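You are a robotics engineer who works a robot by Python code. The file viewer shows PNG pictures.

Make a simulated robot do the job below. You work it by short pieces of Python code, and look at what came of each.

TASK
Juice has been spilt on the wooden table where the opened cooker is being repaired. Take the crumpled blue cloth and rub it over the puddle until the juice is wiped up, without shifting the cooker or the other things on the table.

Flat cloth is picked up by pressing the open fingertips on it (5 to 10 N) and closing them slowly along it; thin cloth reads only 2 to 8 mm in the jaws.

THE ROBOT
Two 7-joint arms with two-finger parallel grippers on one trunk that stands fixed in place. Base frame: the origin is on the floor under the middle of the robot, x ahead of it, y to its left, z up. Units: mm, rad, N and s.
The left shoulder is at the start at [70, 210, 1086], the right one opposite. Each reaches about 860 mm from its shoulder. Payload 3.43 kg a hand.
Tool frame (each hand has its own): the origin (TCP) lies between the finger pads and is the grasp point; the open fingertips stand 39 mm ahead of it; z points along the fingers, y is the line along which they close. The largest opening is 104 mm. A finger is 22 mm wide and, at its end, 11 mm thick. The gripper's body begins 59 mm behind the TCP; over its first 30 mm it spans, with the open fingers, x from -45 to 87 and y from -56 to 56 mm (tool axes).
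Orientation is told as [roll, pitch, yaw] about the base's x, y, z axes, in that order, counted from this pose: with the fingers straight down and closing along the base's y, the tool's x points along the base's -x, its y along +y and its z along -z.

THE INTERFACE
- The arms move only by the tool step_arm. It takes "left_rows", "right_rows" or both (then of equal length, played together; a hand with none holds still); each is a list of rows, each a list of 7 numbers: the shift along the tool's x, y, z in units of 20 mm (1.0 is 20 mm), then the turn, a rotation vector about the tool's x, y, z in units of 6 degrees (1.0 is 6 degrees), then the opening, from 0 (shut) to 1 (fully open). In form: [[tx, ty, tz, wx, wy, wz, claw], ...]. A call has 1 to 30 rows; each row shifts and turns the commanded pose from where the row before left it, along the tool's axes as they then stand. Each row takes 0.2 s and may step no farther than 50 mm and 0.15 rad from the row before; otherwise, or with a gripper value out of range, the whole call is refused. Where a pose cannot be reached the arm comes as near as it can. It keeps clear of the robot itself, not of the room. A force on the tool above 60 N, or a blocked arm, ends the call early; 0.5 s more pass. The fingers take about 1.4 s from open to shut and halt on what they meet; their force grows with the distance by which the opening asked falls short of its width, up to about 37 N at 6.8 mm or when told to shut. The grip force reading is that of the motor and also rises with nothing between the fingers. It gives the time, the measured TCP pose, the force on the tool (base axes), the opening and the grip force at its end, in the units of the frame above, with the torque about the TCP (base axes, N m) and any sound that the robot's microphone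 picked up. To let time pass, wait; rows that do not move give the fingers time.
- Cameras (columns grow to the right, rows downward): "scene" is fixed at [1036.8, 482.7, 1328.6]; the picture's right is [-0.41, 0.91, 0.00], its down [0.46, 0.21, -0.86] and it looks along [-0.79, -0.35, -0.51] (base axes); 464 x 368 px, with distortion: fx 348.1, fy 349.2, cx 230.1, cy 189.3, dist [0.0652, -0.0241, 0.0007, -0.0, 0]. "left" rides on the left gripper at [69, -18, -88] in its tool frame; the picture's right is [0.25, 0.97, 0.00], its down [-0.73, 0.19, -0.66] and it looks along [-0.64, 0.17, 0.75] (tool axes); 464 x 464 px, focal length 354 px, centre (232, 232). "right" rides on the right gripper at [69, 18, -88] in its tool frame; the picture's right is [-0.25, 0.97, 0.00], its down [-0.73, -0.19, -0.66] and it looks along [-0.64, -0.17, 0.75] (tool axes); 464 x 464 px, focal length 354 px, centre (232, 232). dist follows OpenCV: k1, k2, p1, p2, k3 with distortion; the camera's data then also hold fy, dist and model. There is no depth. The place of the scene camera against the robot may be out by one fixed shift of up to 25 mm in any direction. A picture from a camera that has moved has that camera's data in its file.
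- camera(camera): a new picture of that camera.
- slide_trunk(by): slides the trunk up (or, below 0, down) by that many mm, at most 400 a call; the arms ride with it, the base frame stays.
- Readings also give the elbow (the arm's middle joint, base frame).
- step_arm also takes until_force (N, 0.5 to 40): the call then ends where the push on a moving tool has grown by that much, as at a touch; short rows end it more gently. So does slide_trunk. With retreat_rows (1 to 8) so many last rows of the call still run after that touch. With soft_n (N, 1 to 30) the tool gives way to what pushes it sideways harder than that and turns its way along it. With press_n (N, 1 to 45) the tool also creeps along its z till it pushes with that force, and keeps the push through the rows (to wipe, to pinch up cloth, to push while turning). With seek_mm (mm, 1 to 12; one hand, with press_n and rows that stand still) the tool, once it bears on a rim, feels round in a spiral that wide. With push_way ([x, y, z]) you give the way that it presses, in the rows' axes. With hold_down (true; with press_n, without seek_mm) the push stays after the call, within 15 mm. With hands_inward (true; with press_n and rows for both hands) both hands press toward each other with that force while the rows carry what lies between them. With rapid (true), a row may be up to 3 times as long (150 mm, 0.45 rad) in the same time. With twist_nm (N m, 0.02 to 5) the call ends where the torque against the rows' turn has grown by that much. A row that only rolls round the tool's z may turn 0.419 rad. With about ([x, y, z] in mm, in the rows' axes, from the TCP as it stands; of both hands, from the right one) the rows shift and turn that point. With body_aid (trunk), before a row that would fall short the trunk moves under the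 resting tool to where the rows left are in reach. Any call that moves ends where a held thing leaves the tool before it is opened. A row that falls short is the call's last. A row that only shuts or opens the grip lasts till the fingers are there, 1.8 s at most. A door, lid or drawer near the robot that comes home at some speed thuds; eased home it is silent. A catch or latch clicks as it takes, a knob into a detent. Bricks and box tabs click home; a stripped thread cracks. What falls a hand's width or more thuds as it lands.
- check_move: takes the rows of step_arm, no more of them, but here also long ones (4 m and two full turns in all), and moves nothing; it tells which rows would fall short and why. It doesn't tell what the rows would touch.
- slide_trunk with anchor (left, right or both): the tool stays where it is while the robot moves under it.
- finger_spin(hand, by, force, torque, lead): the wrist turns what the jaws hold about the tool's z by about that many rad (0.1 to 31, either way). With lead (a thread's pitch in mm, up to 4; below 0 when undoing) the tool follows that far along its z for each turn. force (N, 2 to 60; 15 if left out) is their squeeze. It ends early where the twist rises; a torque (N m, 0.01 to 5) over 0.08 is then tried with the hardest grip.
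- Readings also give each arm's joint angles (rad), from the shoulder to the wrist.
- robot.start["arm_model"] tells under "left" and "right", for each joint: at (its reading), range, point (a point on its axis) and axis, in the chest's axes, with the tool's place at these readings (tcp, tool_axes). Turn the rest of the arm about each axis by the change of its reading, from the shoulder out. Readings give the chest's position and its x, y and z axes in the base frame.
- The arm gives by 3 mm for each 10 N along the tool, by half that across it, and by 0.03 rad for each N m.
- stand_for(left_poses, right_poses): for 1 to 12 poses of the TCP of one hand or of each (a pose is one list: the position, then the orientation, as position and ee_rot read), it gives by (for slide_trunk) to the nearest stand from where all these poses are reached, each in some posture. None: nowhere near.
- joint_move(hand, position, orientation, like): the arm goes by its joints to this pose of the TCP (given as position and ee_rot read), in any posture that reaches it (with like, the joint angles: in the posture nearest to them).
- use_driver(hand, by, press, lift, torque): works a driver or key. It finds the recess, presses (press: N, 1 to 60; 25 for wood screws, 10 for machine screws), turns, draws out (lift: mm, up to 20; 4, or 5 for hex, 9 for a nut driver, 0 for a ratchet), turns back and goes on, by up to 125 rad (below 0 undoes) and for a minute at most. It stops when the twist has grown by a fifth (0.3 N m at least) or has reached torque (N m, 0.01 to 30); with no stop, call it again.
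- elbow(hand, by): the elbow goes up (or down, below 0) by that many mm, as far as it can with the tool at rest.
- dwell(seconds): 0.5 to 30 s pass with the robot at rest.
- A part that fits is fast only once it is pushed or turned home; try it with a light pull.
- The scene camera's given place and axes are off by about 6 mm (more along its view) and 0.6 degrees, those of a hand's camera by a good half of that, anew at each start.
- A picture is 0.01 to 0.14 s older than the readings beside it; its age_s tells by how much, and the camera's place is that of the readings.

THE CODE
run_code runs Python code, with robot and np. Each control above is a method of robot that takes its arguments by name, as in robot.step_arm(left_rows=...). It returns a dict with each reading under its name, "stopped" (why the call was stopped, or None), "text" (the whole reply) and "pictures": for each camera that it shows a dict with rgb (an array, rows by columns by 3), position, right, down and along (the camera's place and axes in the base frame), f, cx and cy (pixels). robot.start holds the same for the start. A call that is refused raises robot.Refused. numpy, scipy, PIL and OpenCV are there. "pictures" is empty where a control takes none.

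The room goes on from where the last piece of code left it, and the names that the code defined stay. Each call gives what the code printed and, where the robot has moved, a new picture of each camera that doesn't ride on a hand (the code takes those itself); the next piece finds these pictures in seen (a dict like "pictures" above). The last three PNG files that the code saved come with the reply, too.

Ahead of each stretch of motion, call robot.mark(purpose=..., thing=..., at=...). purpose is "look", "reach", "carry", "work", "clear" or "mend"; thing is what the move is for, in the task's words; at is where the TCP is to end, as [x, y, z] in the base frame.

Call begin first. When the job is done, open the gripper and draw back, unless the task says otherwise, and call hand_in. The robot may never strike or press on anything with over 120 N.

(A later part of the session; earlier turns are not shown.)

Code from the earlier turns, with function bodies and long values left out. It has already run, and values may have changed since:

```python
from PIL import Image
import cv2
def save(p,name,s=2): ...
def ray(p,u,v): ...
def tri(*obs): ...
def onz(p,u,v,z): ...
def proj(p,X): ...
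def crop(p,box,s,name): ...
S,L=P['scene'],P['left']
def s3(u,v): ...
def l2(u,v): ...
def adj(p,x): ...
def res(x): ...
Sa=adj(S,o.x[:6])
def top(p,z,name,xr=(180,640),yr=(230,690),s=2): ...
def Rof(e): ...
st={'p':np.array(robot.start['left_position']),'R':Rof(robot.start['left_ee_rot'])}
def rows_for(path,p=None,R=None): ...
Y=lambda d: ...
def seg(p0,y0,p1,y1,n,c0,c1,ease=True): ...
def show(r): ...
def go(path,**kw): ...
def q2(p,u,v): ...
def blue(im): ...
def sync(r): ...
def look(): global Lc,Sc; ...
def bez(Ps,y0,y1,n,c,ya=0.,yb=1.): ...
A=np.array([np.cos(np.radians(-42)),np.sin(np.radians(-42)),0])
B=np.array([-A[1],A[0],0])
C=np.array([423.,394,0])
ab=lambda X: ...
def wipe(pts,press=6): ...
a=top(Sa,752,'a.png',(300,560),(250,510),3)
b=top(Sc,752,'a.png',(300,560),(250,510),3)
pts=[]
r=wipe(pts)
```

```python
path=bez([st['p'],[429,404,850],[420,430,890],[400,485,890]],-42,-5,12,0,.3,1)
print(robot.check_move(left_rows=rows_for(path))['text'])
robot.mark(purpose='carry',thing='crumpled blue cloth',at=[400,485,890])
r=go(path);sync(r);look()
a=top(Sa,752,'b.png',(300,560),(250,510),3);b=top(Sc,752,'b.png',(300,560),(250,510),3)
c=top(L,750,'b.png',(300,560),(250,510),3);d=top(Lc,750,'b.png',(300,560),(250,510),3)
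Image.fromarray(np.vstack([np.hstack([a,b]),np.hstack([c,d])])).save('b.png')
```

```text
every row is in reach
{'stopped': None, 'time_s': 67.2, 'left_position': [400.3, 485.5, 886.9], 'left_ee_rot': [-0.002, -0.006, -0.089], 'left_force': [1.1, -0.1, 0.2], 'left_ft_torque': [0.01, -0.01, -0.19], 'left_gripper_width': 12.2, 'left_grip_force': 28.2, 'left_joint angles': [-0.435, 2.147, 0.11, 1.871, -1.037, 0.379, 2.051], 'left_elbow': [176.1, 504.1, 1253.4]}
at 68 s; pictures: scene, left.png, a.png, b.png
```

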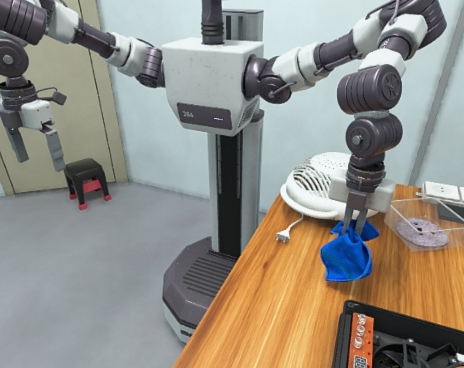

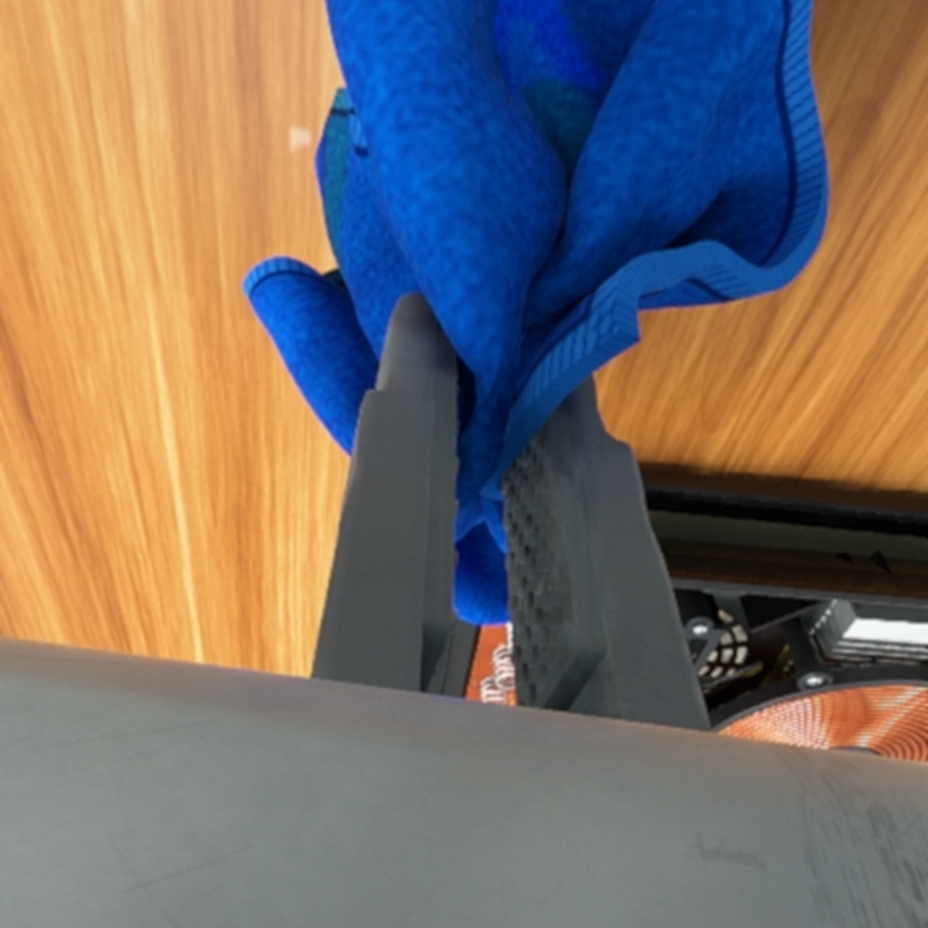

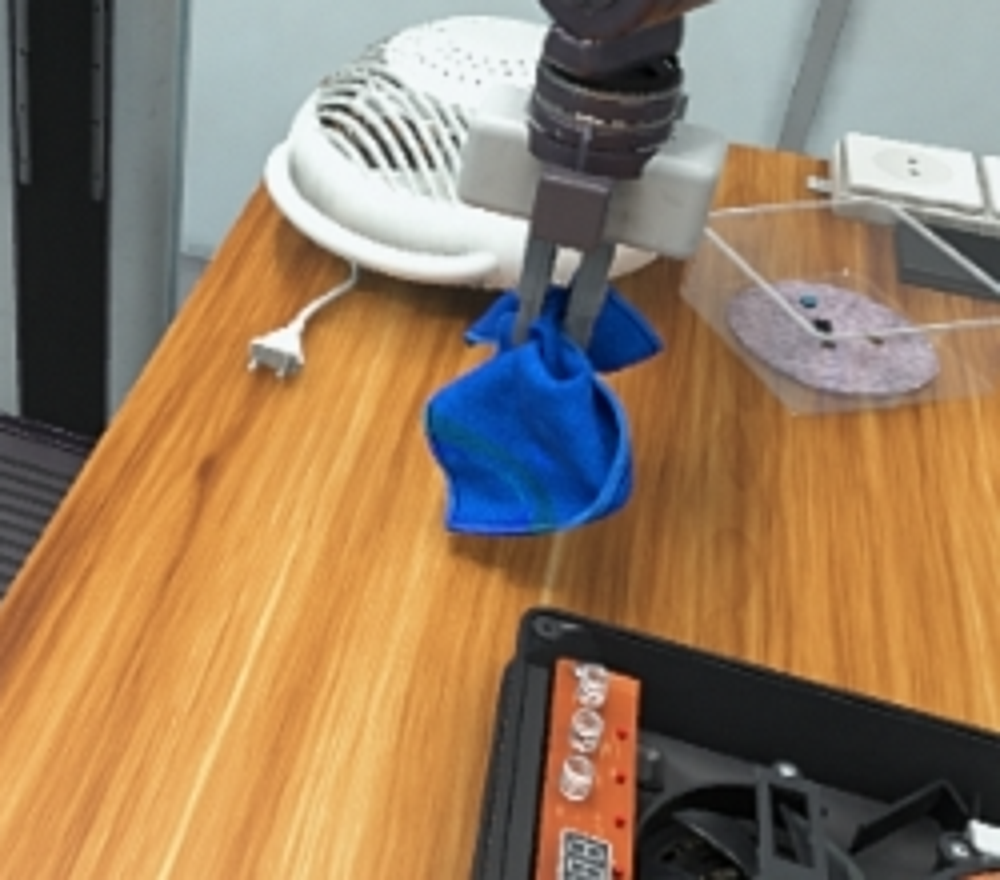

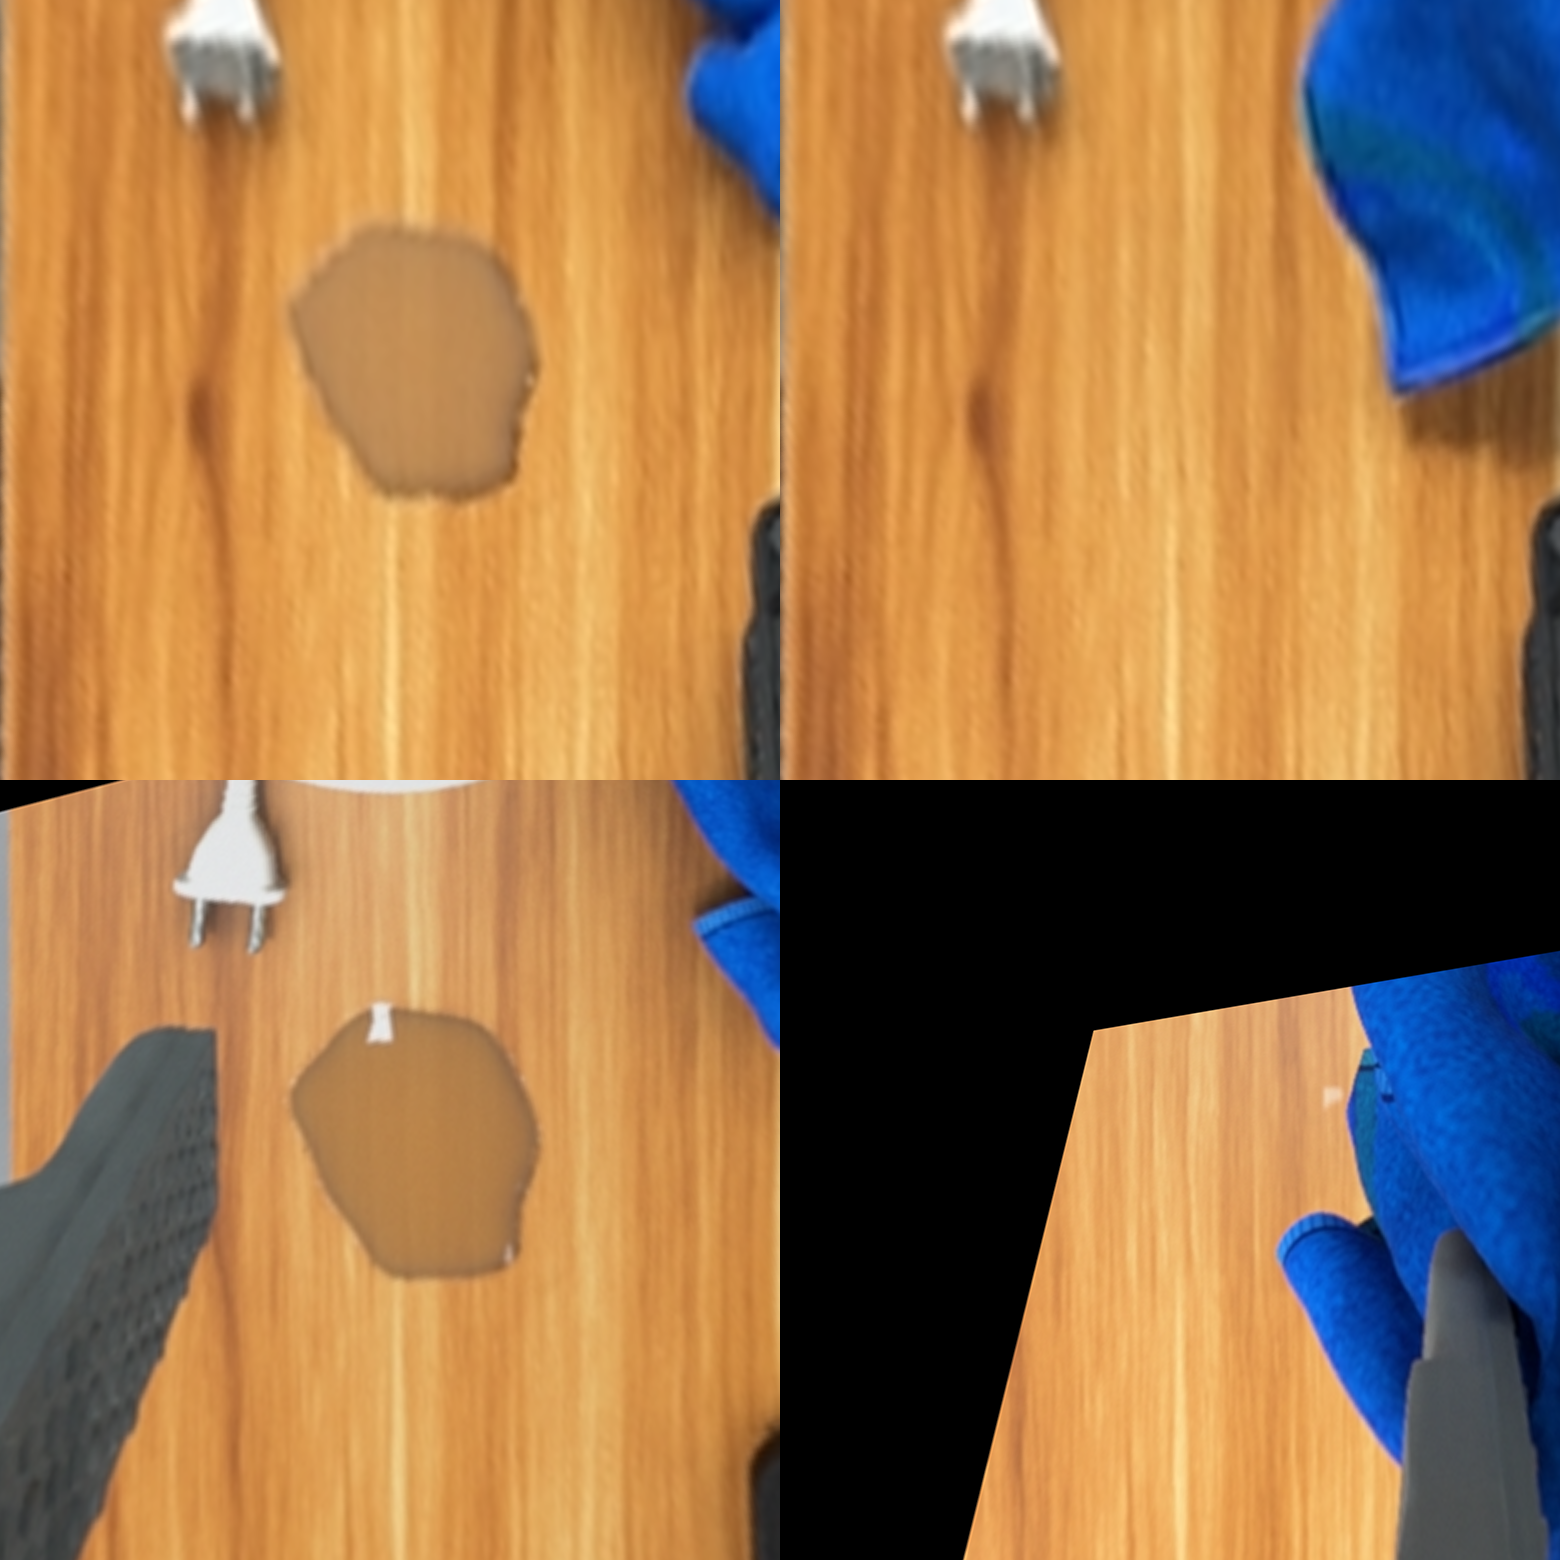

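```python
def enh(im):
    lab=cv2.cvtColor(im,cv2.COLOR_RGB2LAB).astype(float)
    lab=cv2.GaussianBlur(lab,(0,0),3)
    ref=np.median(lab[250:700],axis=0,keepdims=True)
    return np.hstack([np.clip(128+(lab-ref)[...,k]*g,0,255) for k,g in((0,5),(2,10))]).astype('u1')
dif=np.clip(128+4*(cv2.GaussianBlur(b.astype(float),(0,0),3)-cv2.GaussianBlur(a.astype(float),(0,0),3)),0,255).astype('u1')
Image.fromarray(dif).save('a.png')
Image.fromarray(np.vstack([enh(b),enh(d)])).resize((1000,1000)).save('b.png')
crop(Lc,(0,0,200,220),5,'left.png')
```

```text
at 68 s; pictures: a.png, b.png, left.png
```

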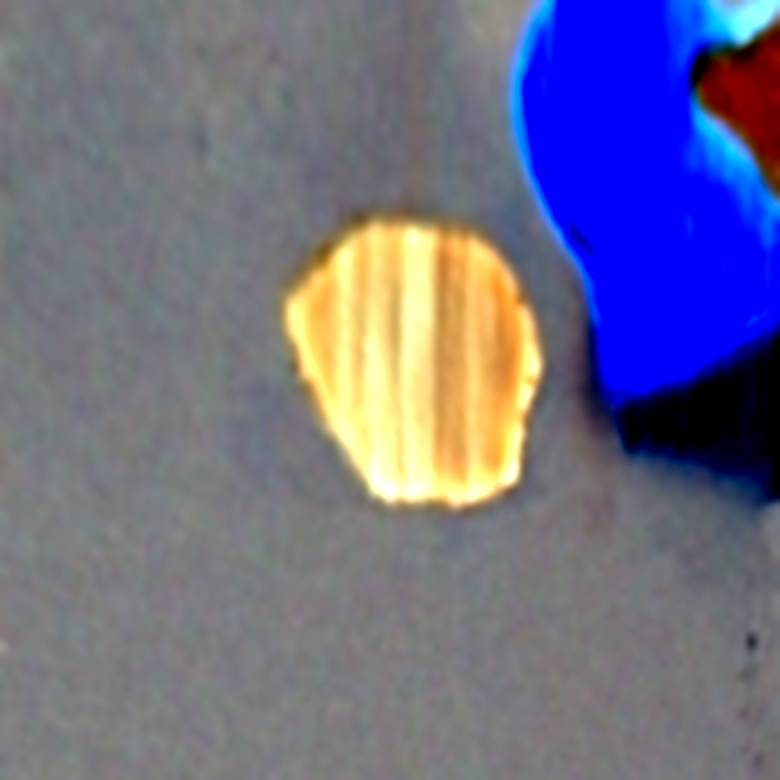

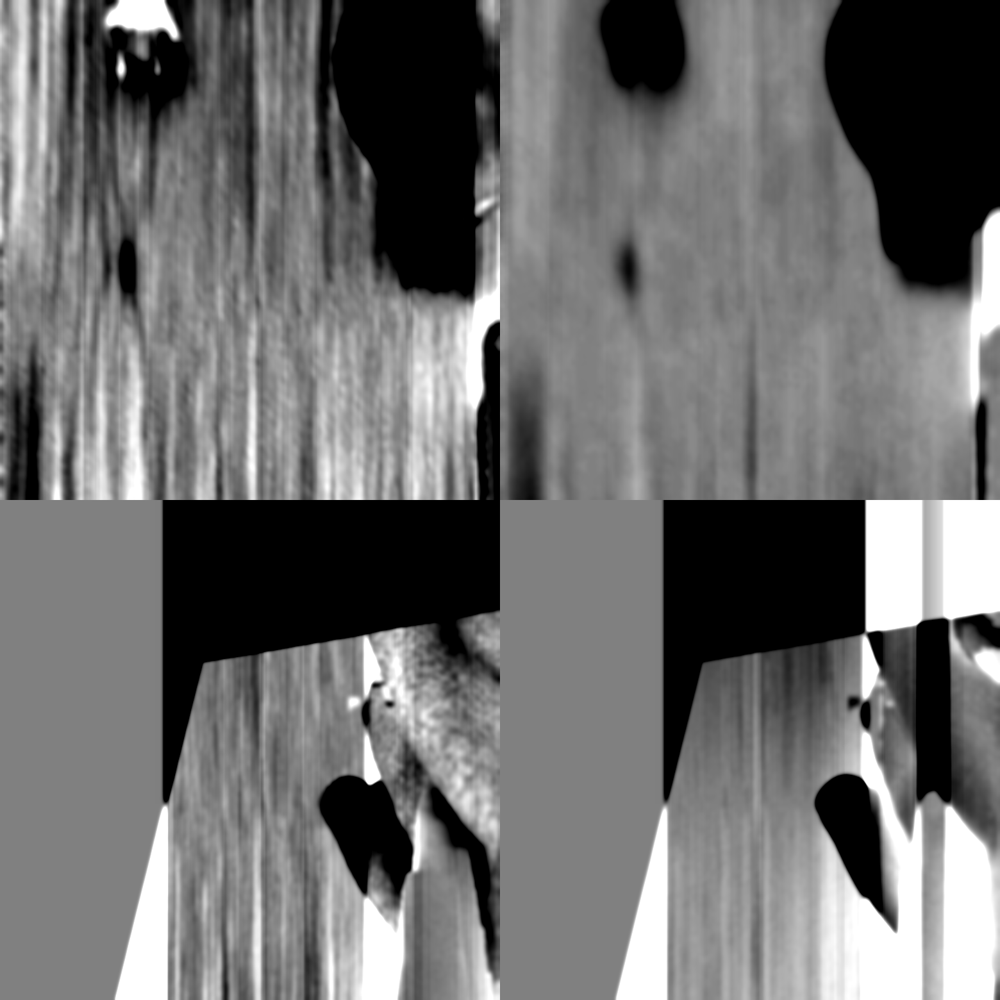

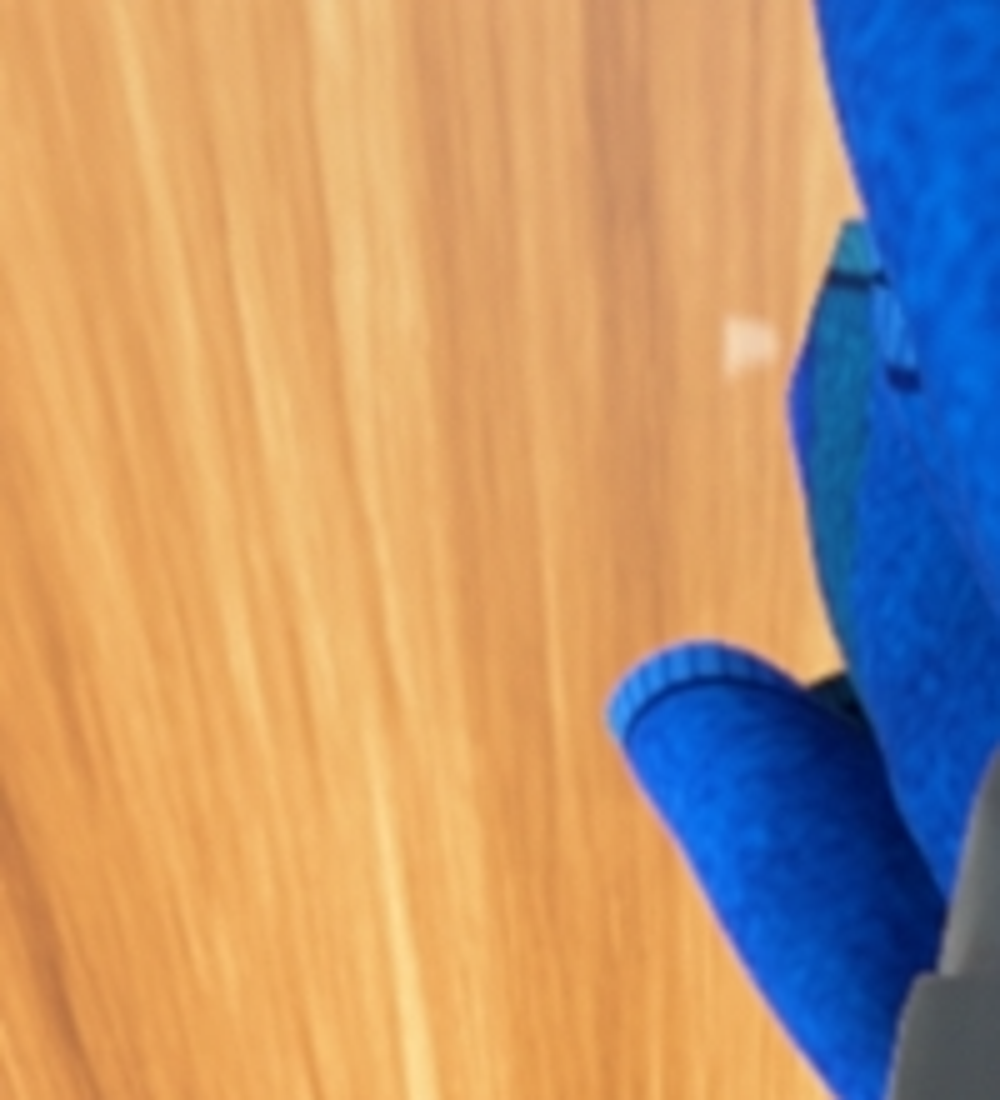

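```python
path=bez([st['p'],[372,540,890],[340,554,875],[336,551,795]],-5,48,14,0,0,.7)
print(robot.check_move(left_rows=rows_for(path))['text'])
robot.mark(purpose='carry',thing='crumpled blue cloth',at=[336,551,795])
r=go(path);sync(r);look()
```

```text
every row is in reach
{'stopped': None, 'time_s': 70.6, 'left_position': [336.2, 548.6, 794.1], 'left_ee_rot': [0.002, 0.005, 0.841], 'left_force': [-0.3, -0.3, 0.8], 'left_ft_torque': [0.01, -0.02, -0.19], 'left_gripper_width': 11.8, 'left_grip_force': 27.9, 'left_joint angles': [-0.284, 1.813, -0.089, 1.806, -1.148, 0.141, 2.702], 'left_elbow': [120.1, 554.6, 1157.3]}
at 72 s; pictures: scene, left.png, a.png
```

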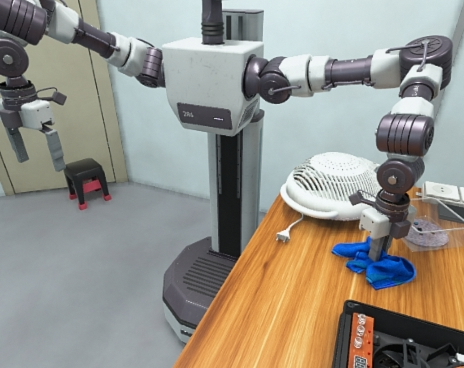

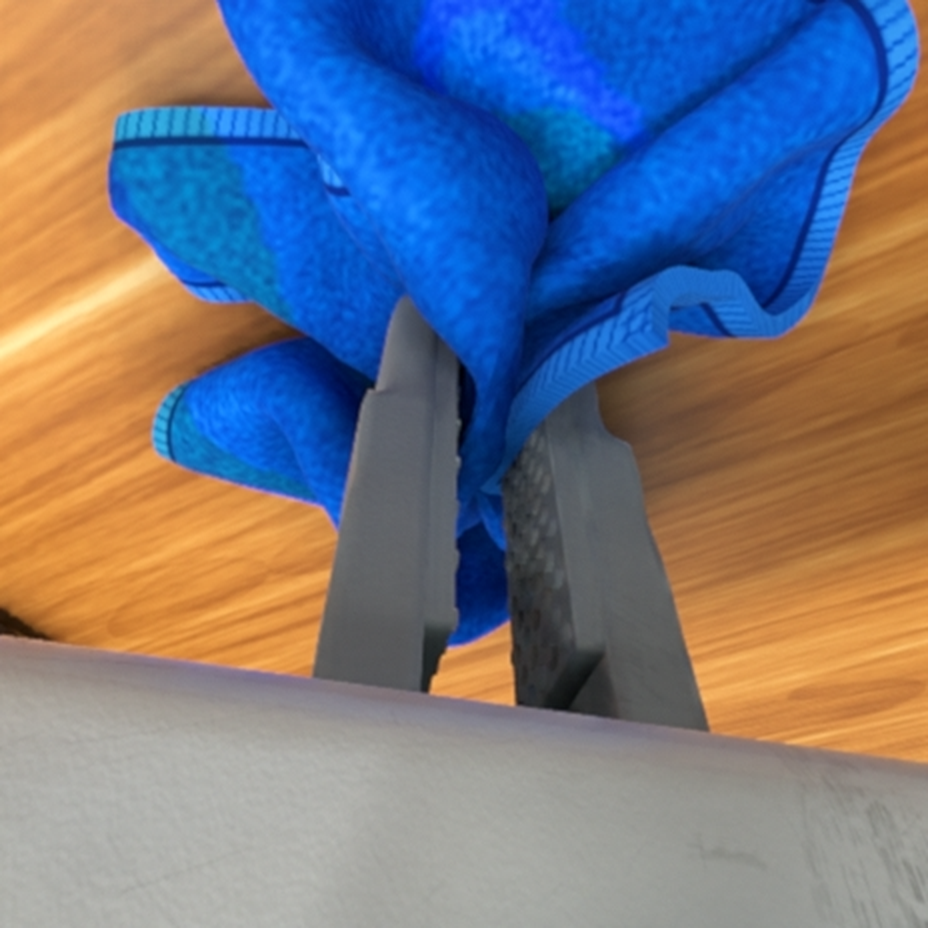

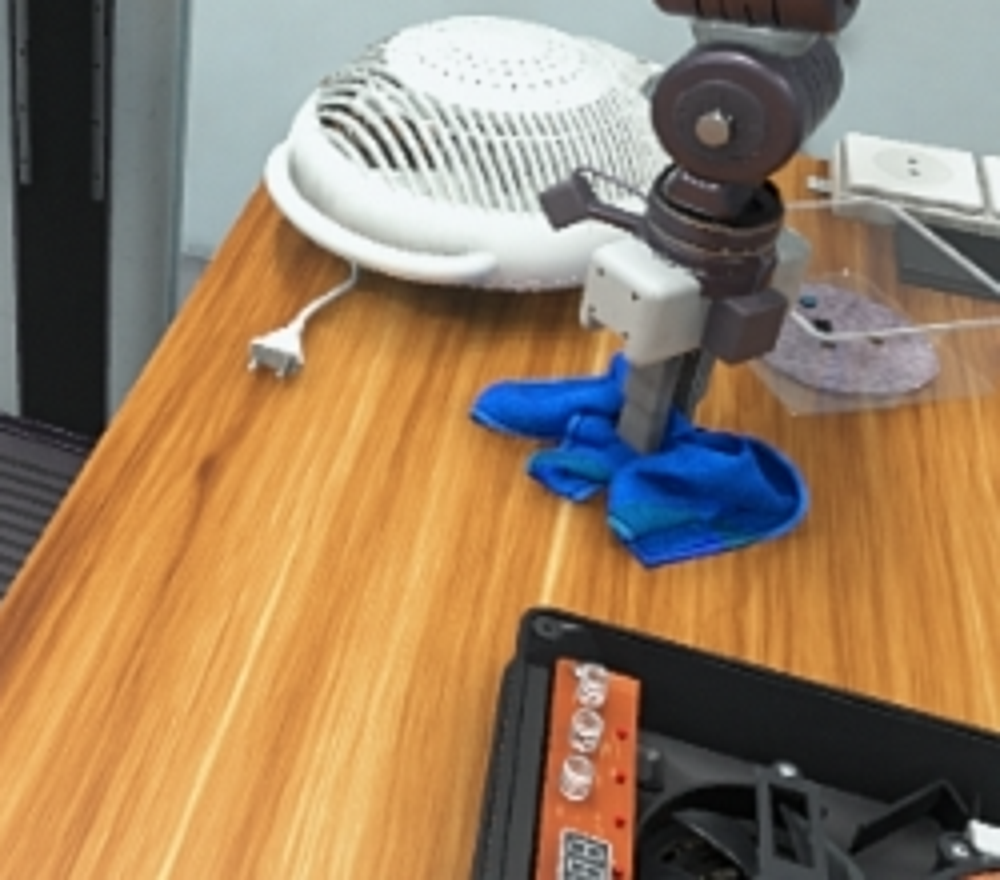

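```python
p=st['p'].copy()
path=[(p,st['R'],c) for c in(.25,.4,.55,.7)]
up=bez([p,p+[0,0,90],[330,535,940],[305,485,990]],48,20,10,1,.4,1)
path+=[(q,R,min(1,.8+.1*i)) for i,(q,R,c) in enumerate(up)]
print(robot.check_move(left_rows=rows_for(path))['text'])
robot.mark(purpose='clear',thing='crumpled blue cloth',at=[305,485,990])
r=go(path);sync(r);look()
Image.fromarray(np.hstack([S['rgb'][140:,200:],Sc['rgb'][140:,200:]])).resize((528*3,228*3),Image.BICUBIC).save('b.png')
```

```text
every row is in reach
{'stopped': None, 'time_s': 76.8, 'left_position': [305.2, 486.5, 989.4], 'left_ee_rot': [0.004, -0.005, 0.35], 'left_force': [0.5, -0.7, -0.1], 'left_ft_torque': [0.02, 0.01, 0.02], 'left_gripper_width': 103.9, 'left_grip_force': 0.1, 'left_joint angles': [0.157, 2.25, -0.197, 2.094, -1.192, 0.56, 2.435], 'left_elbow': [65.0, 489.1, 1307.0]}
at 77 s; pictures: scene, left.png, a.png, b.png
```

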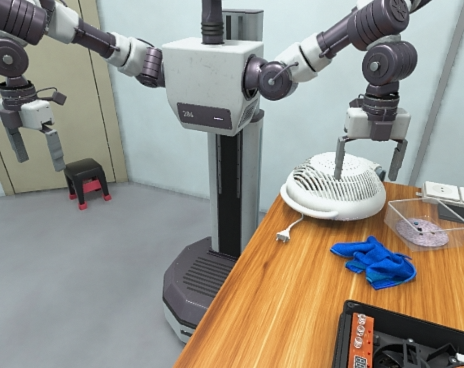

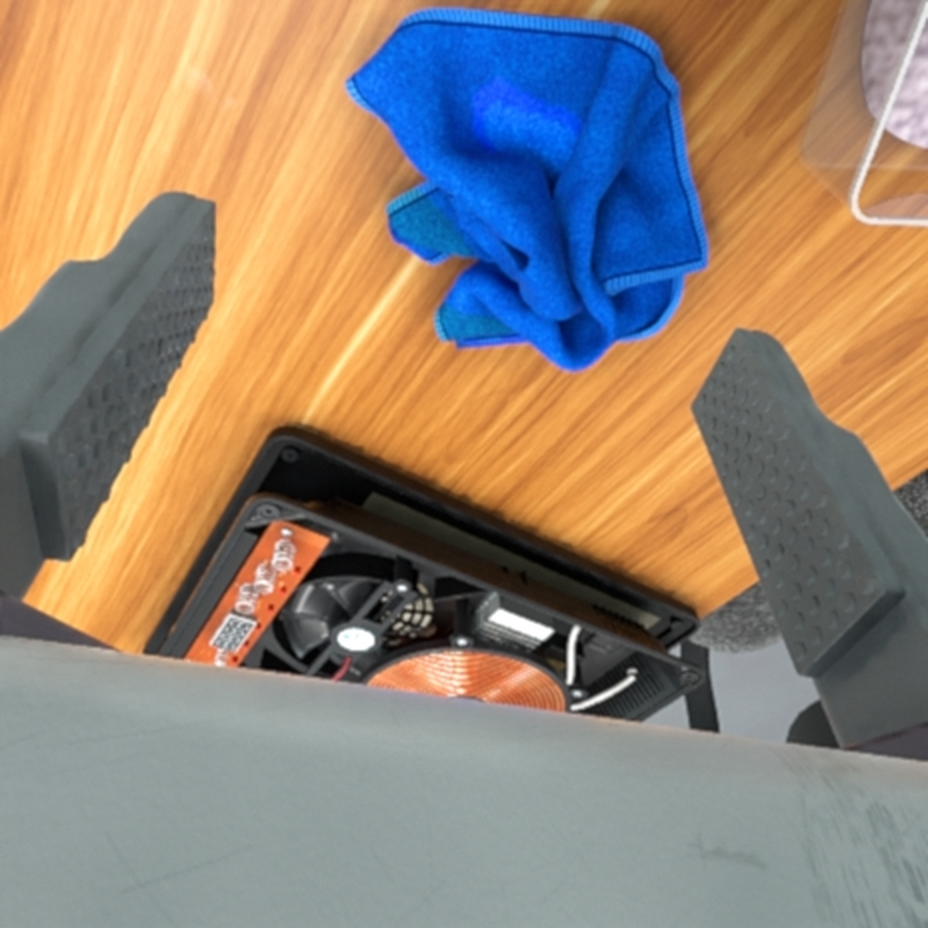

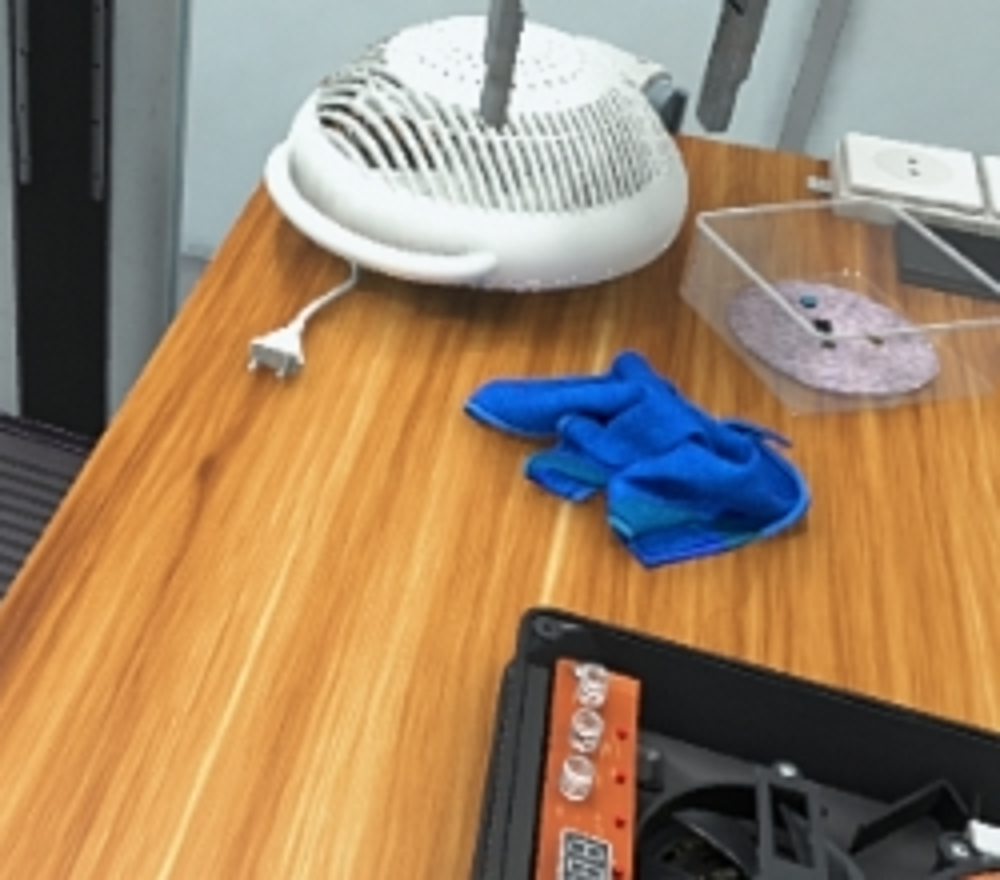

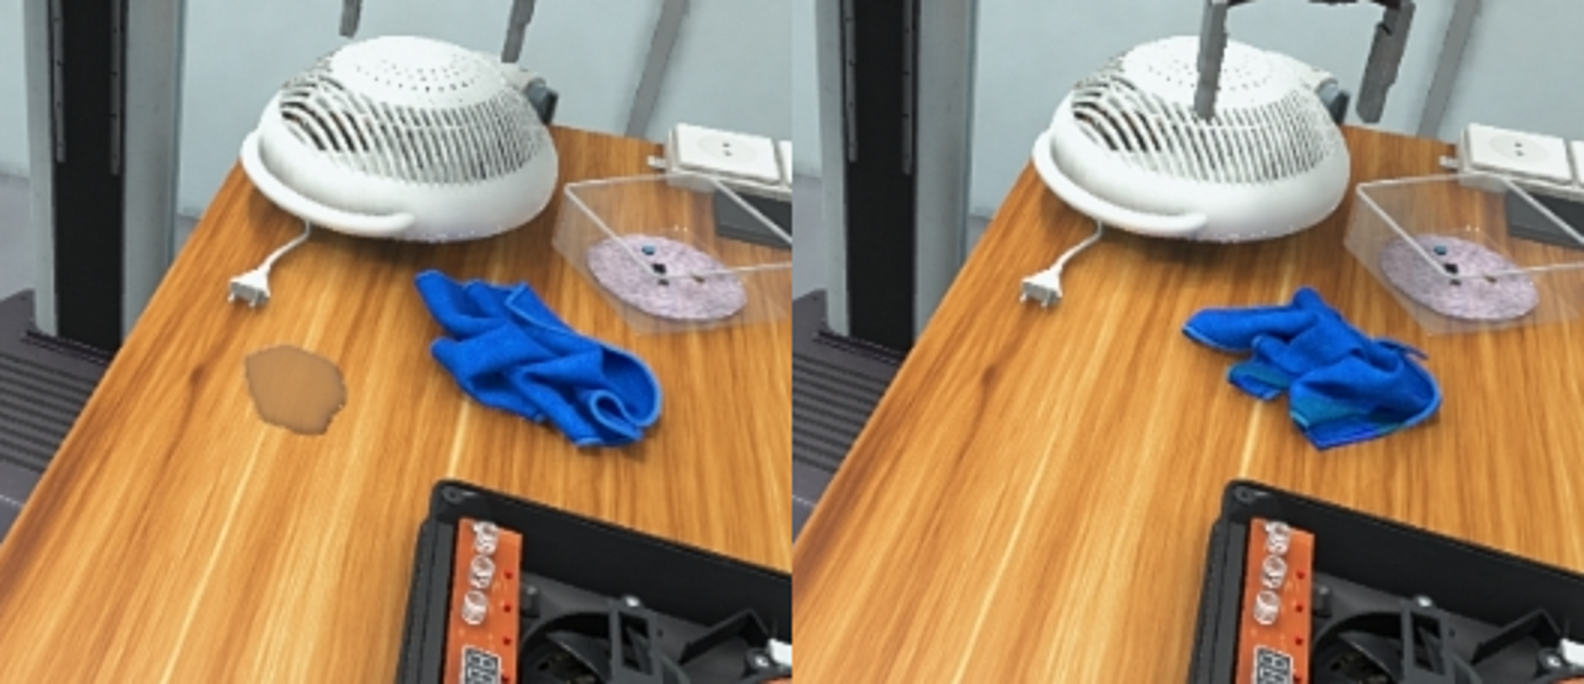

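Request:
hand_in()

```text
Handed in.
```

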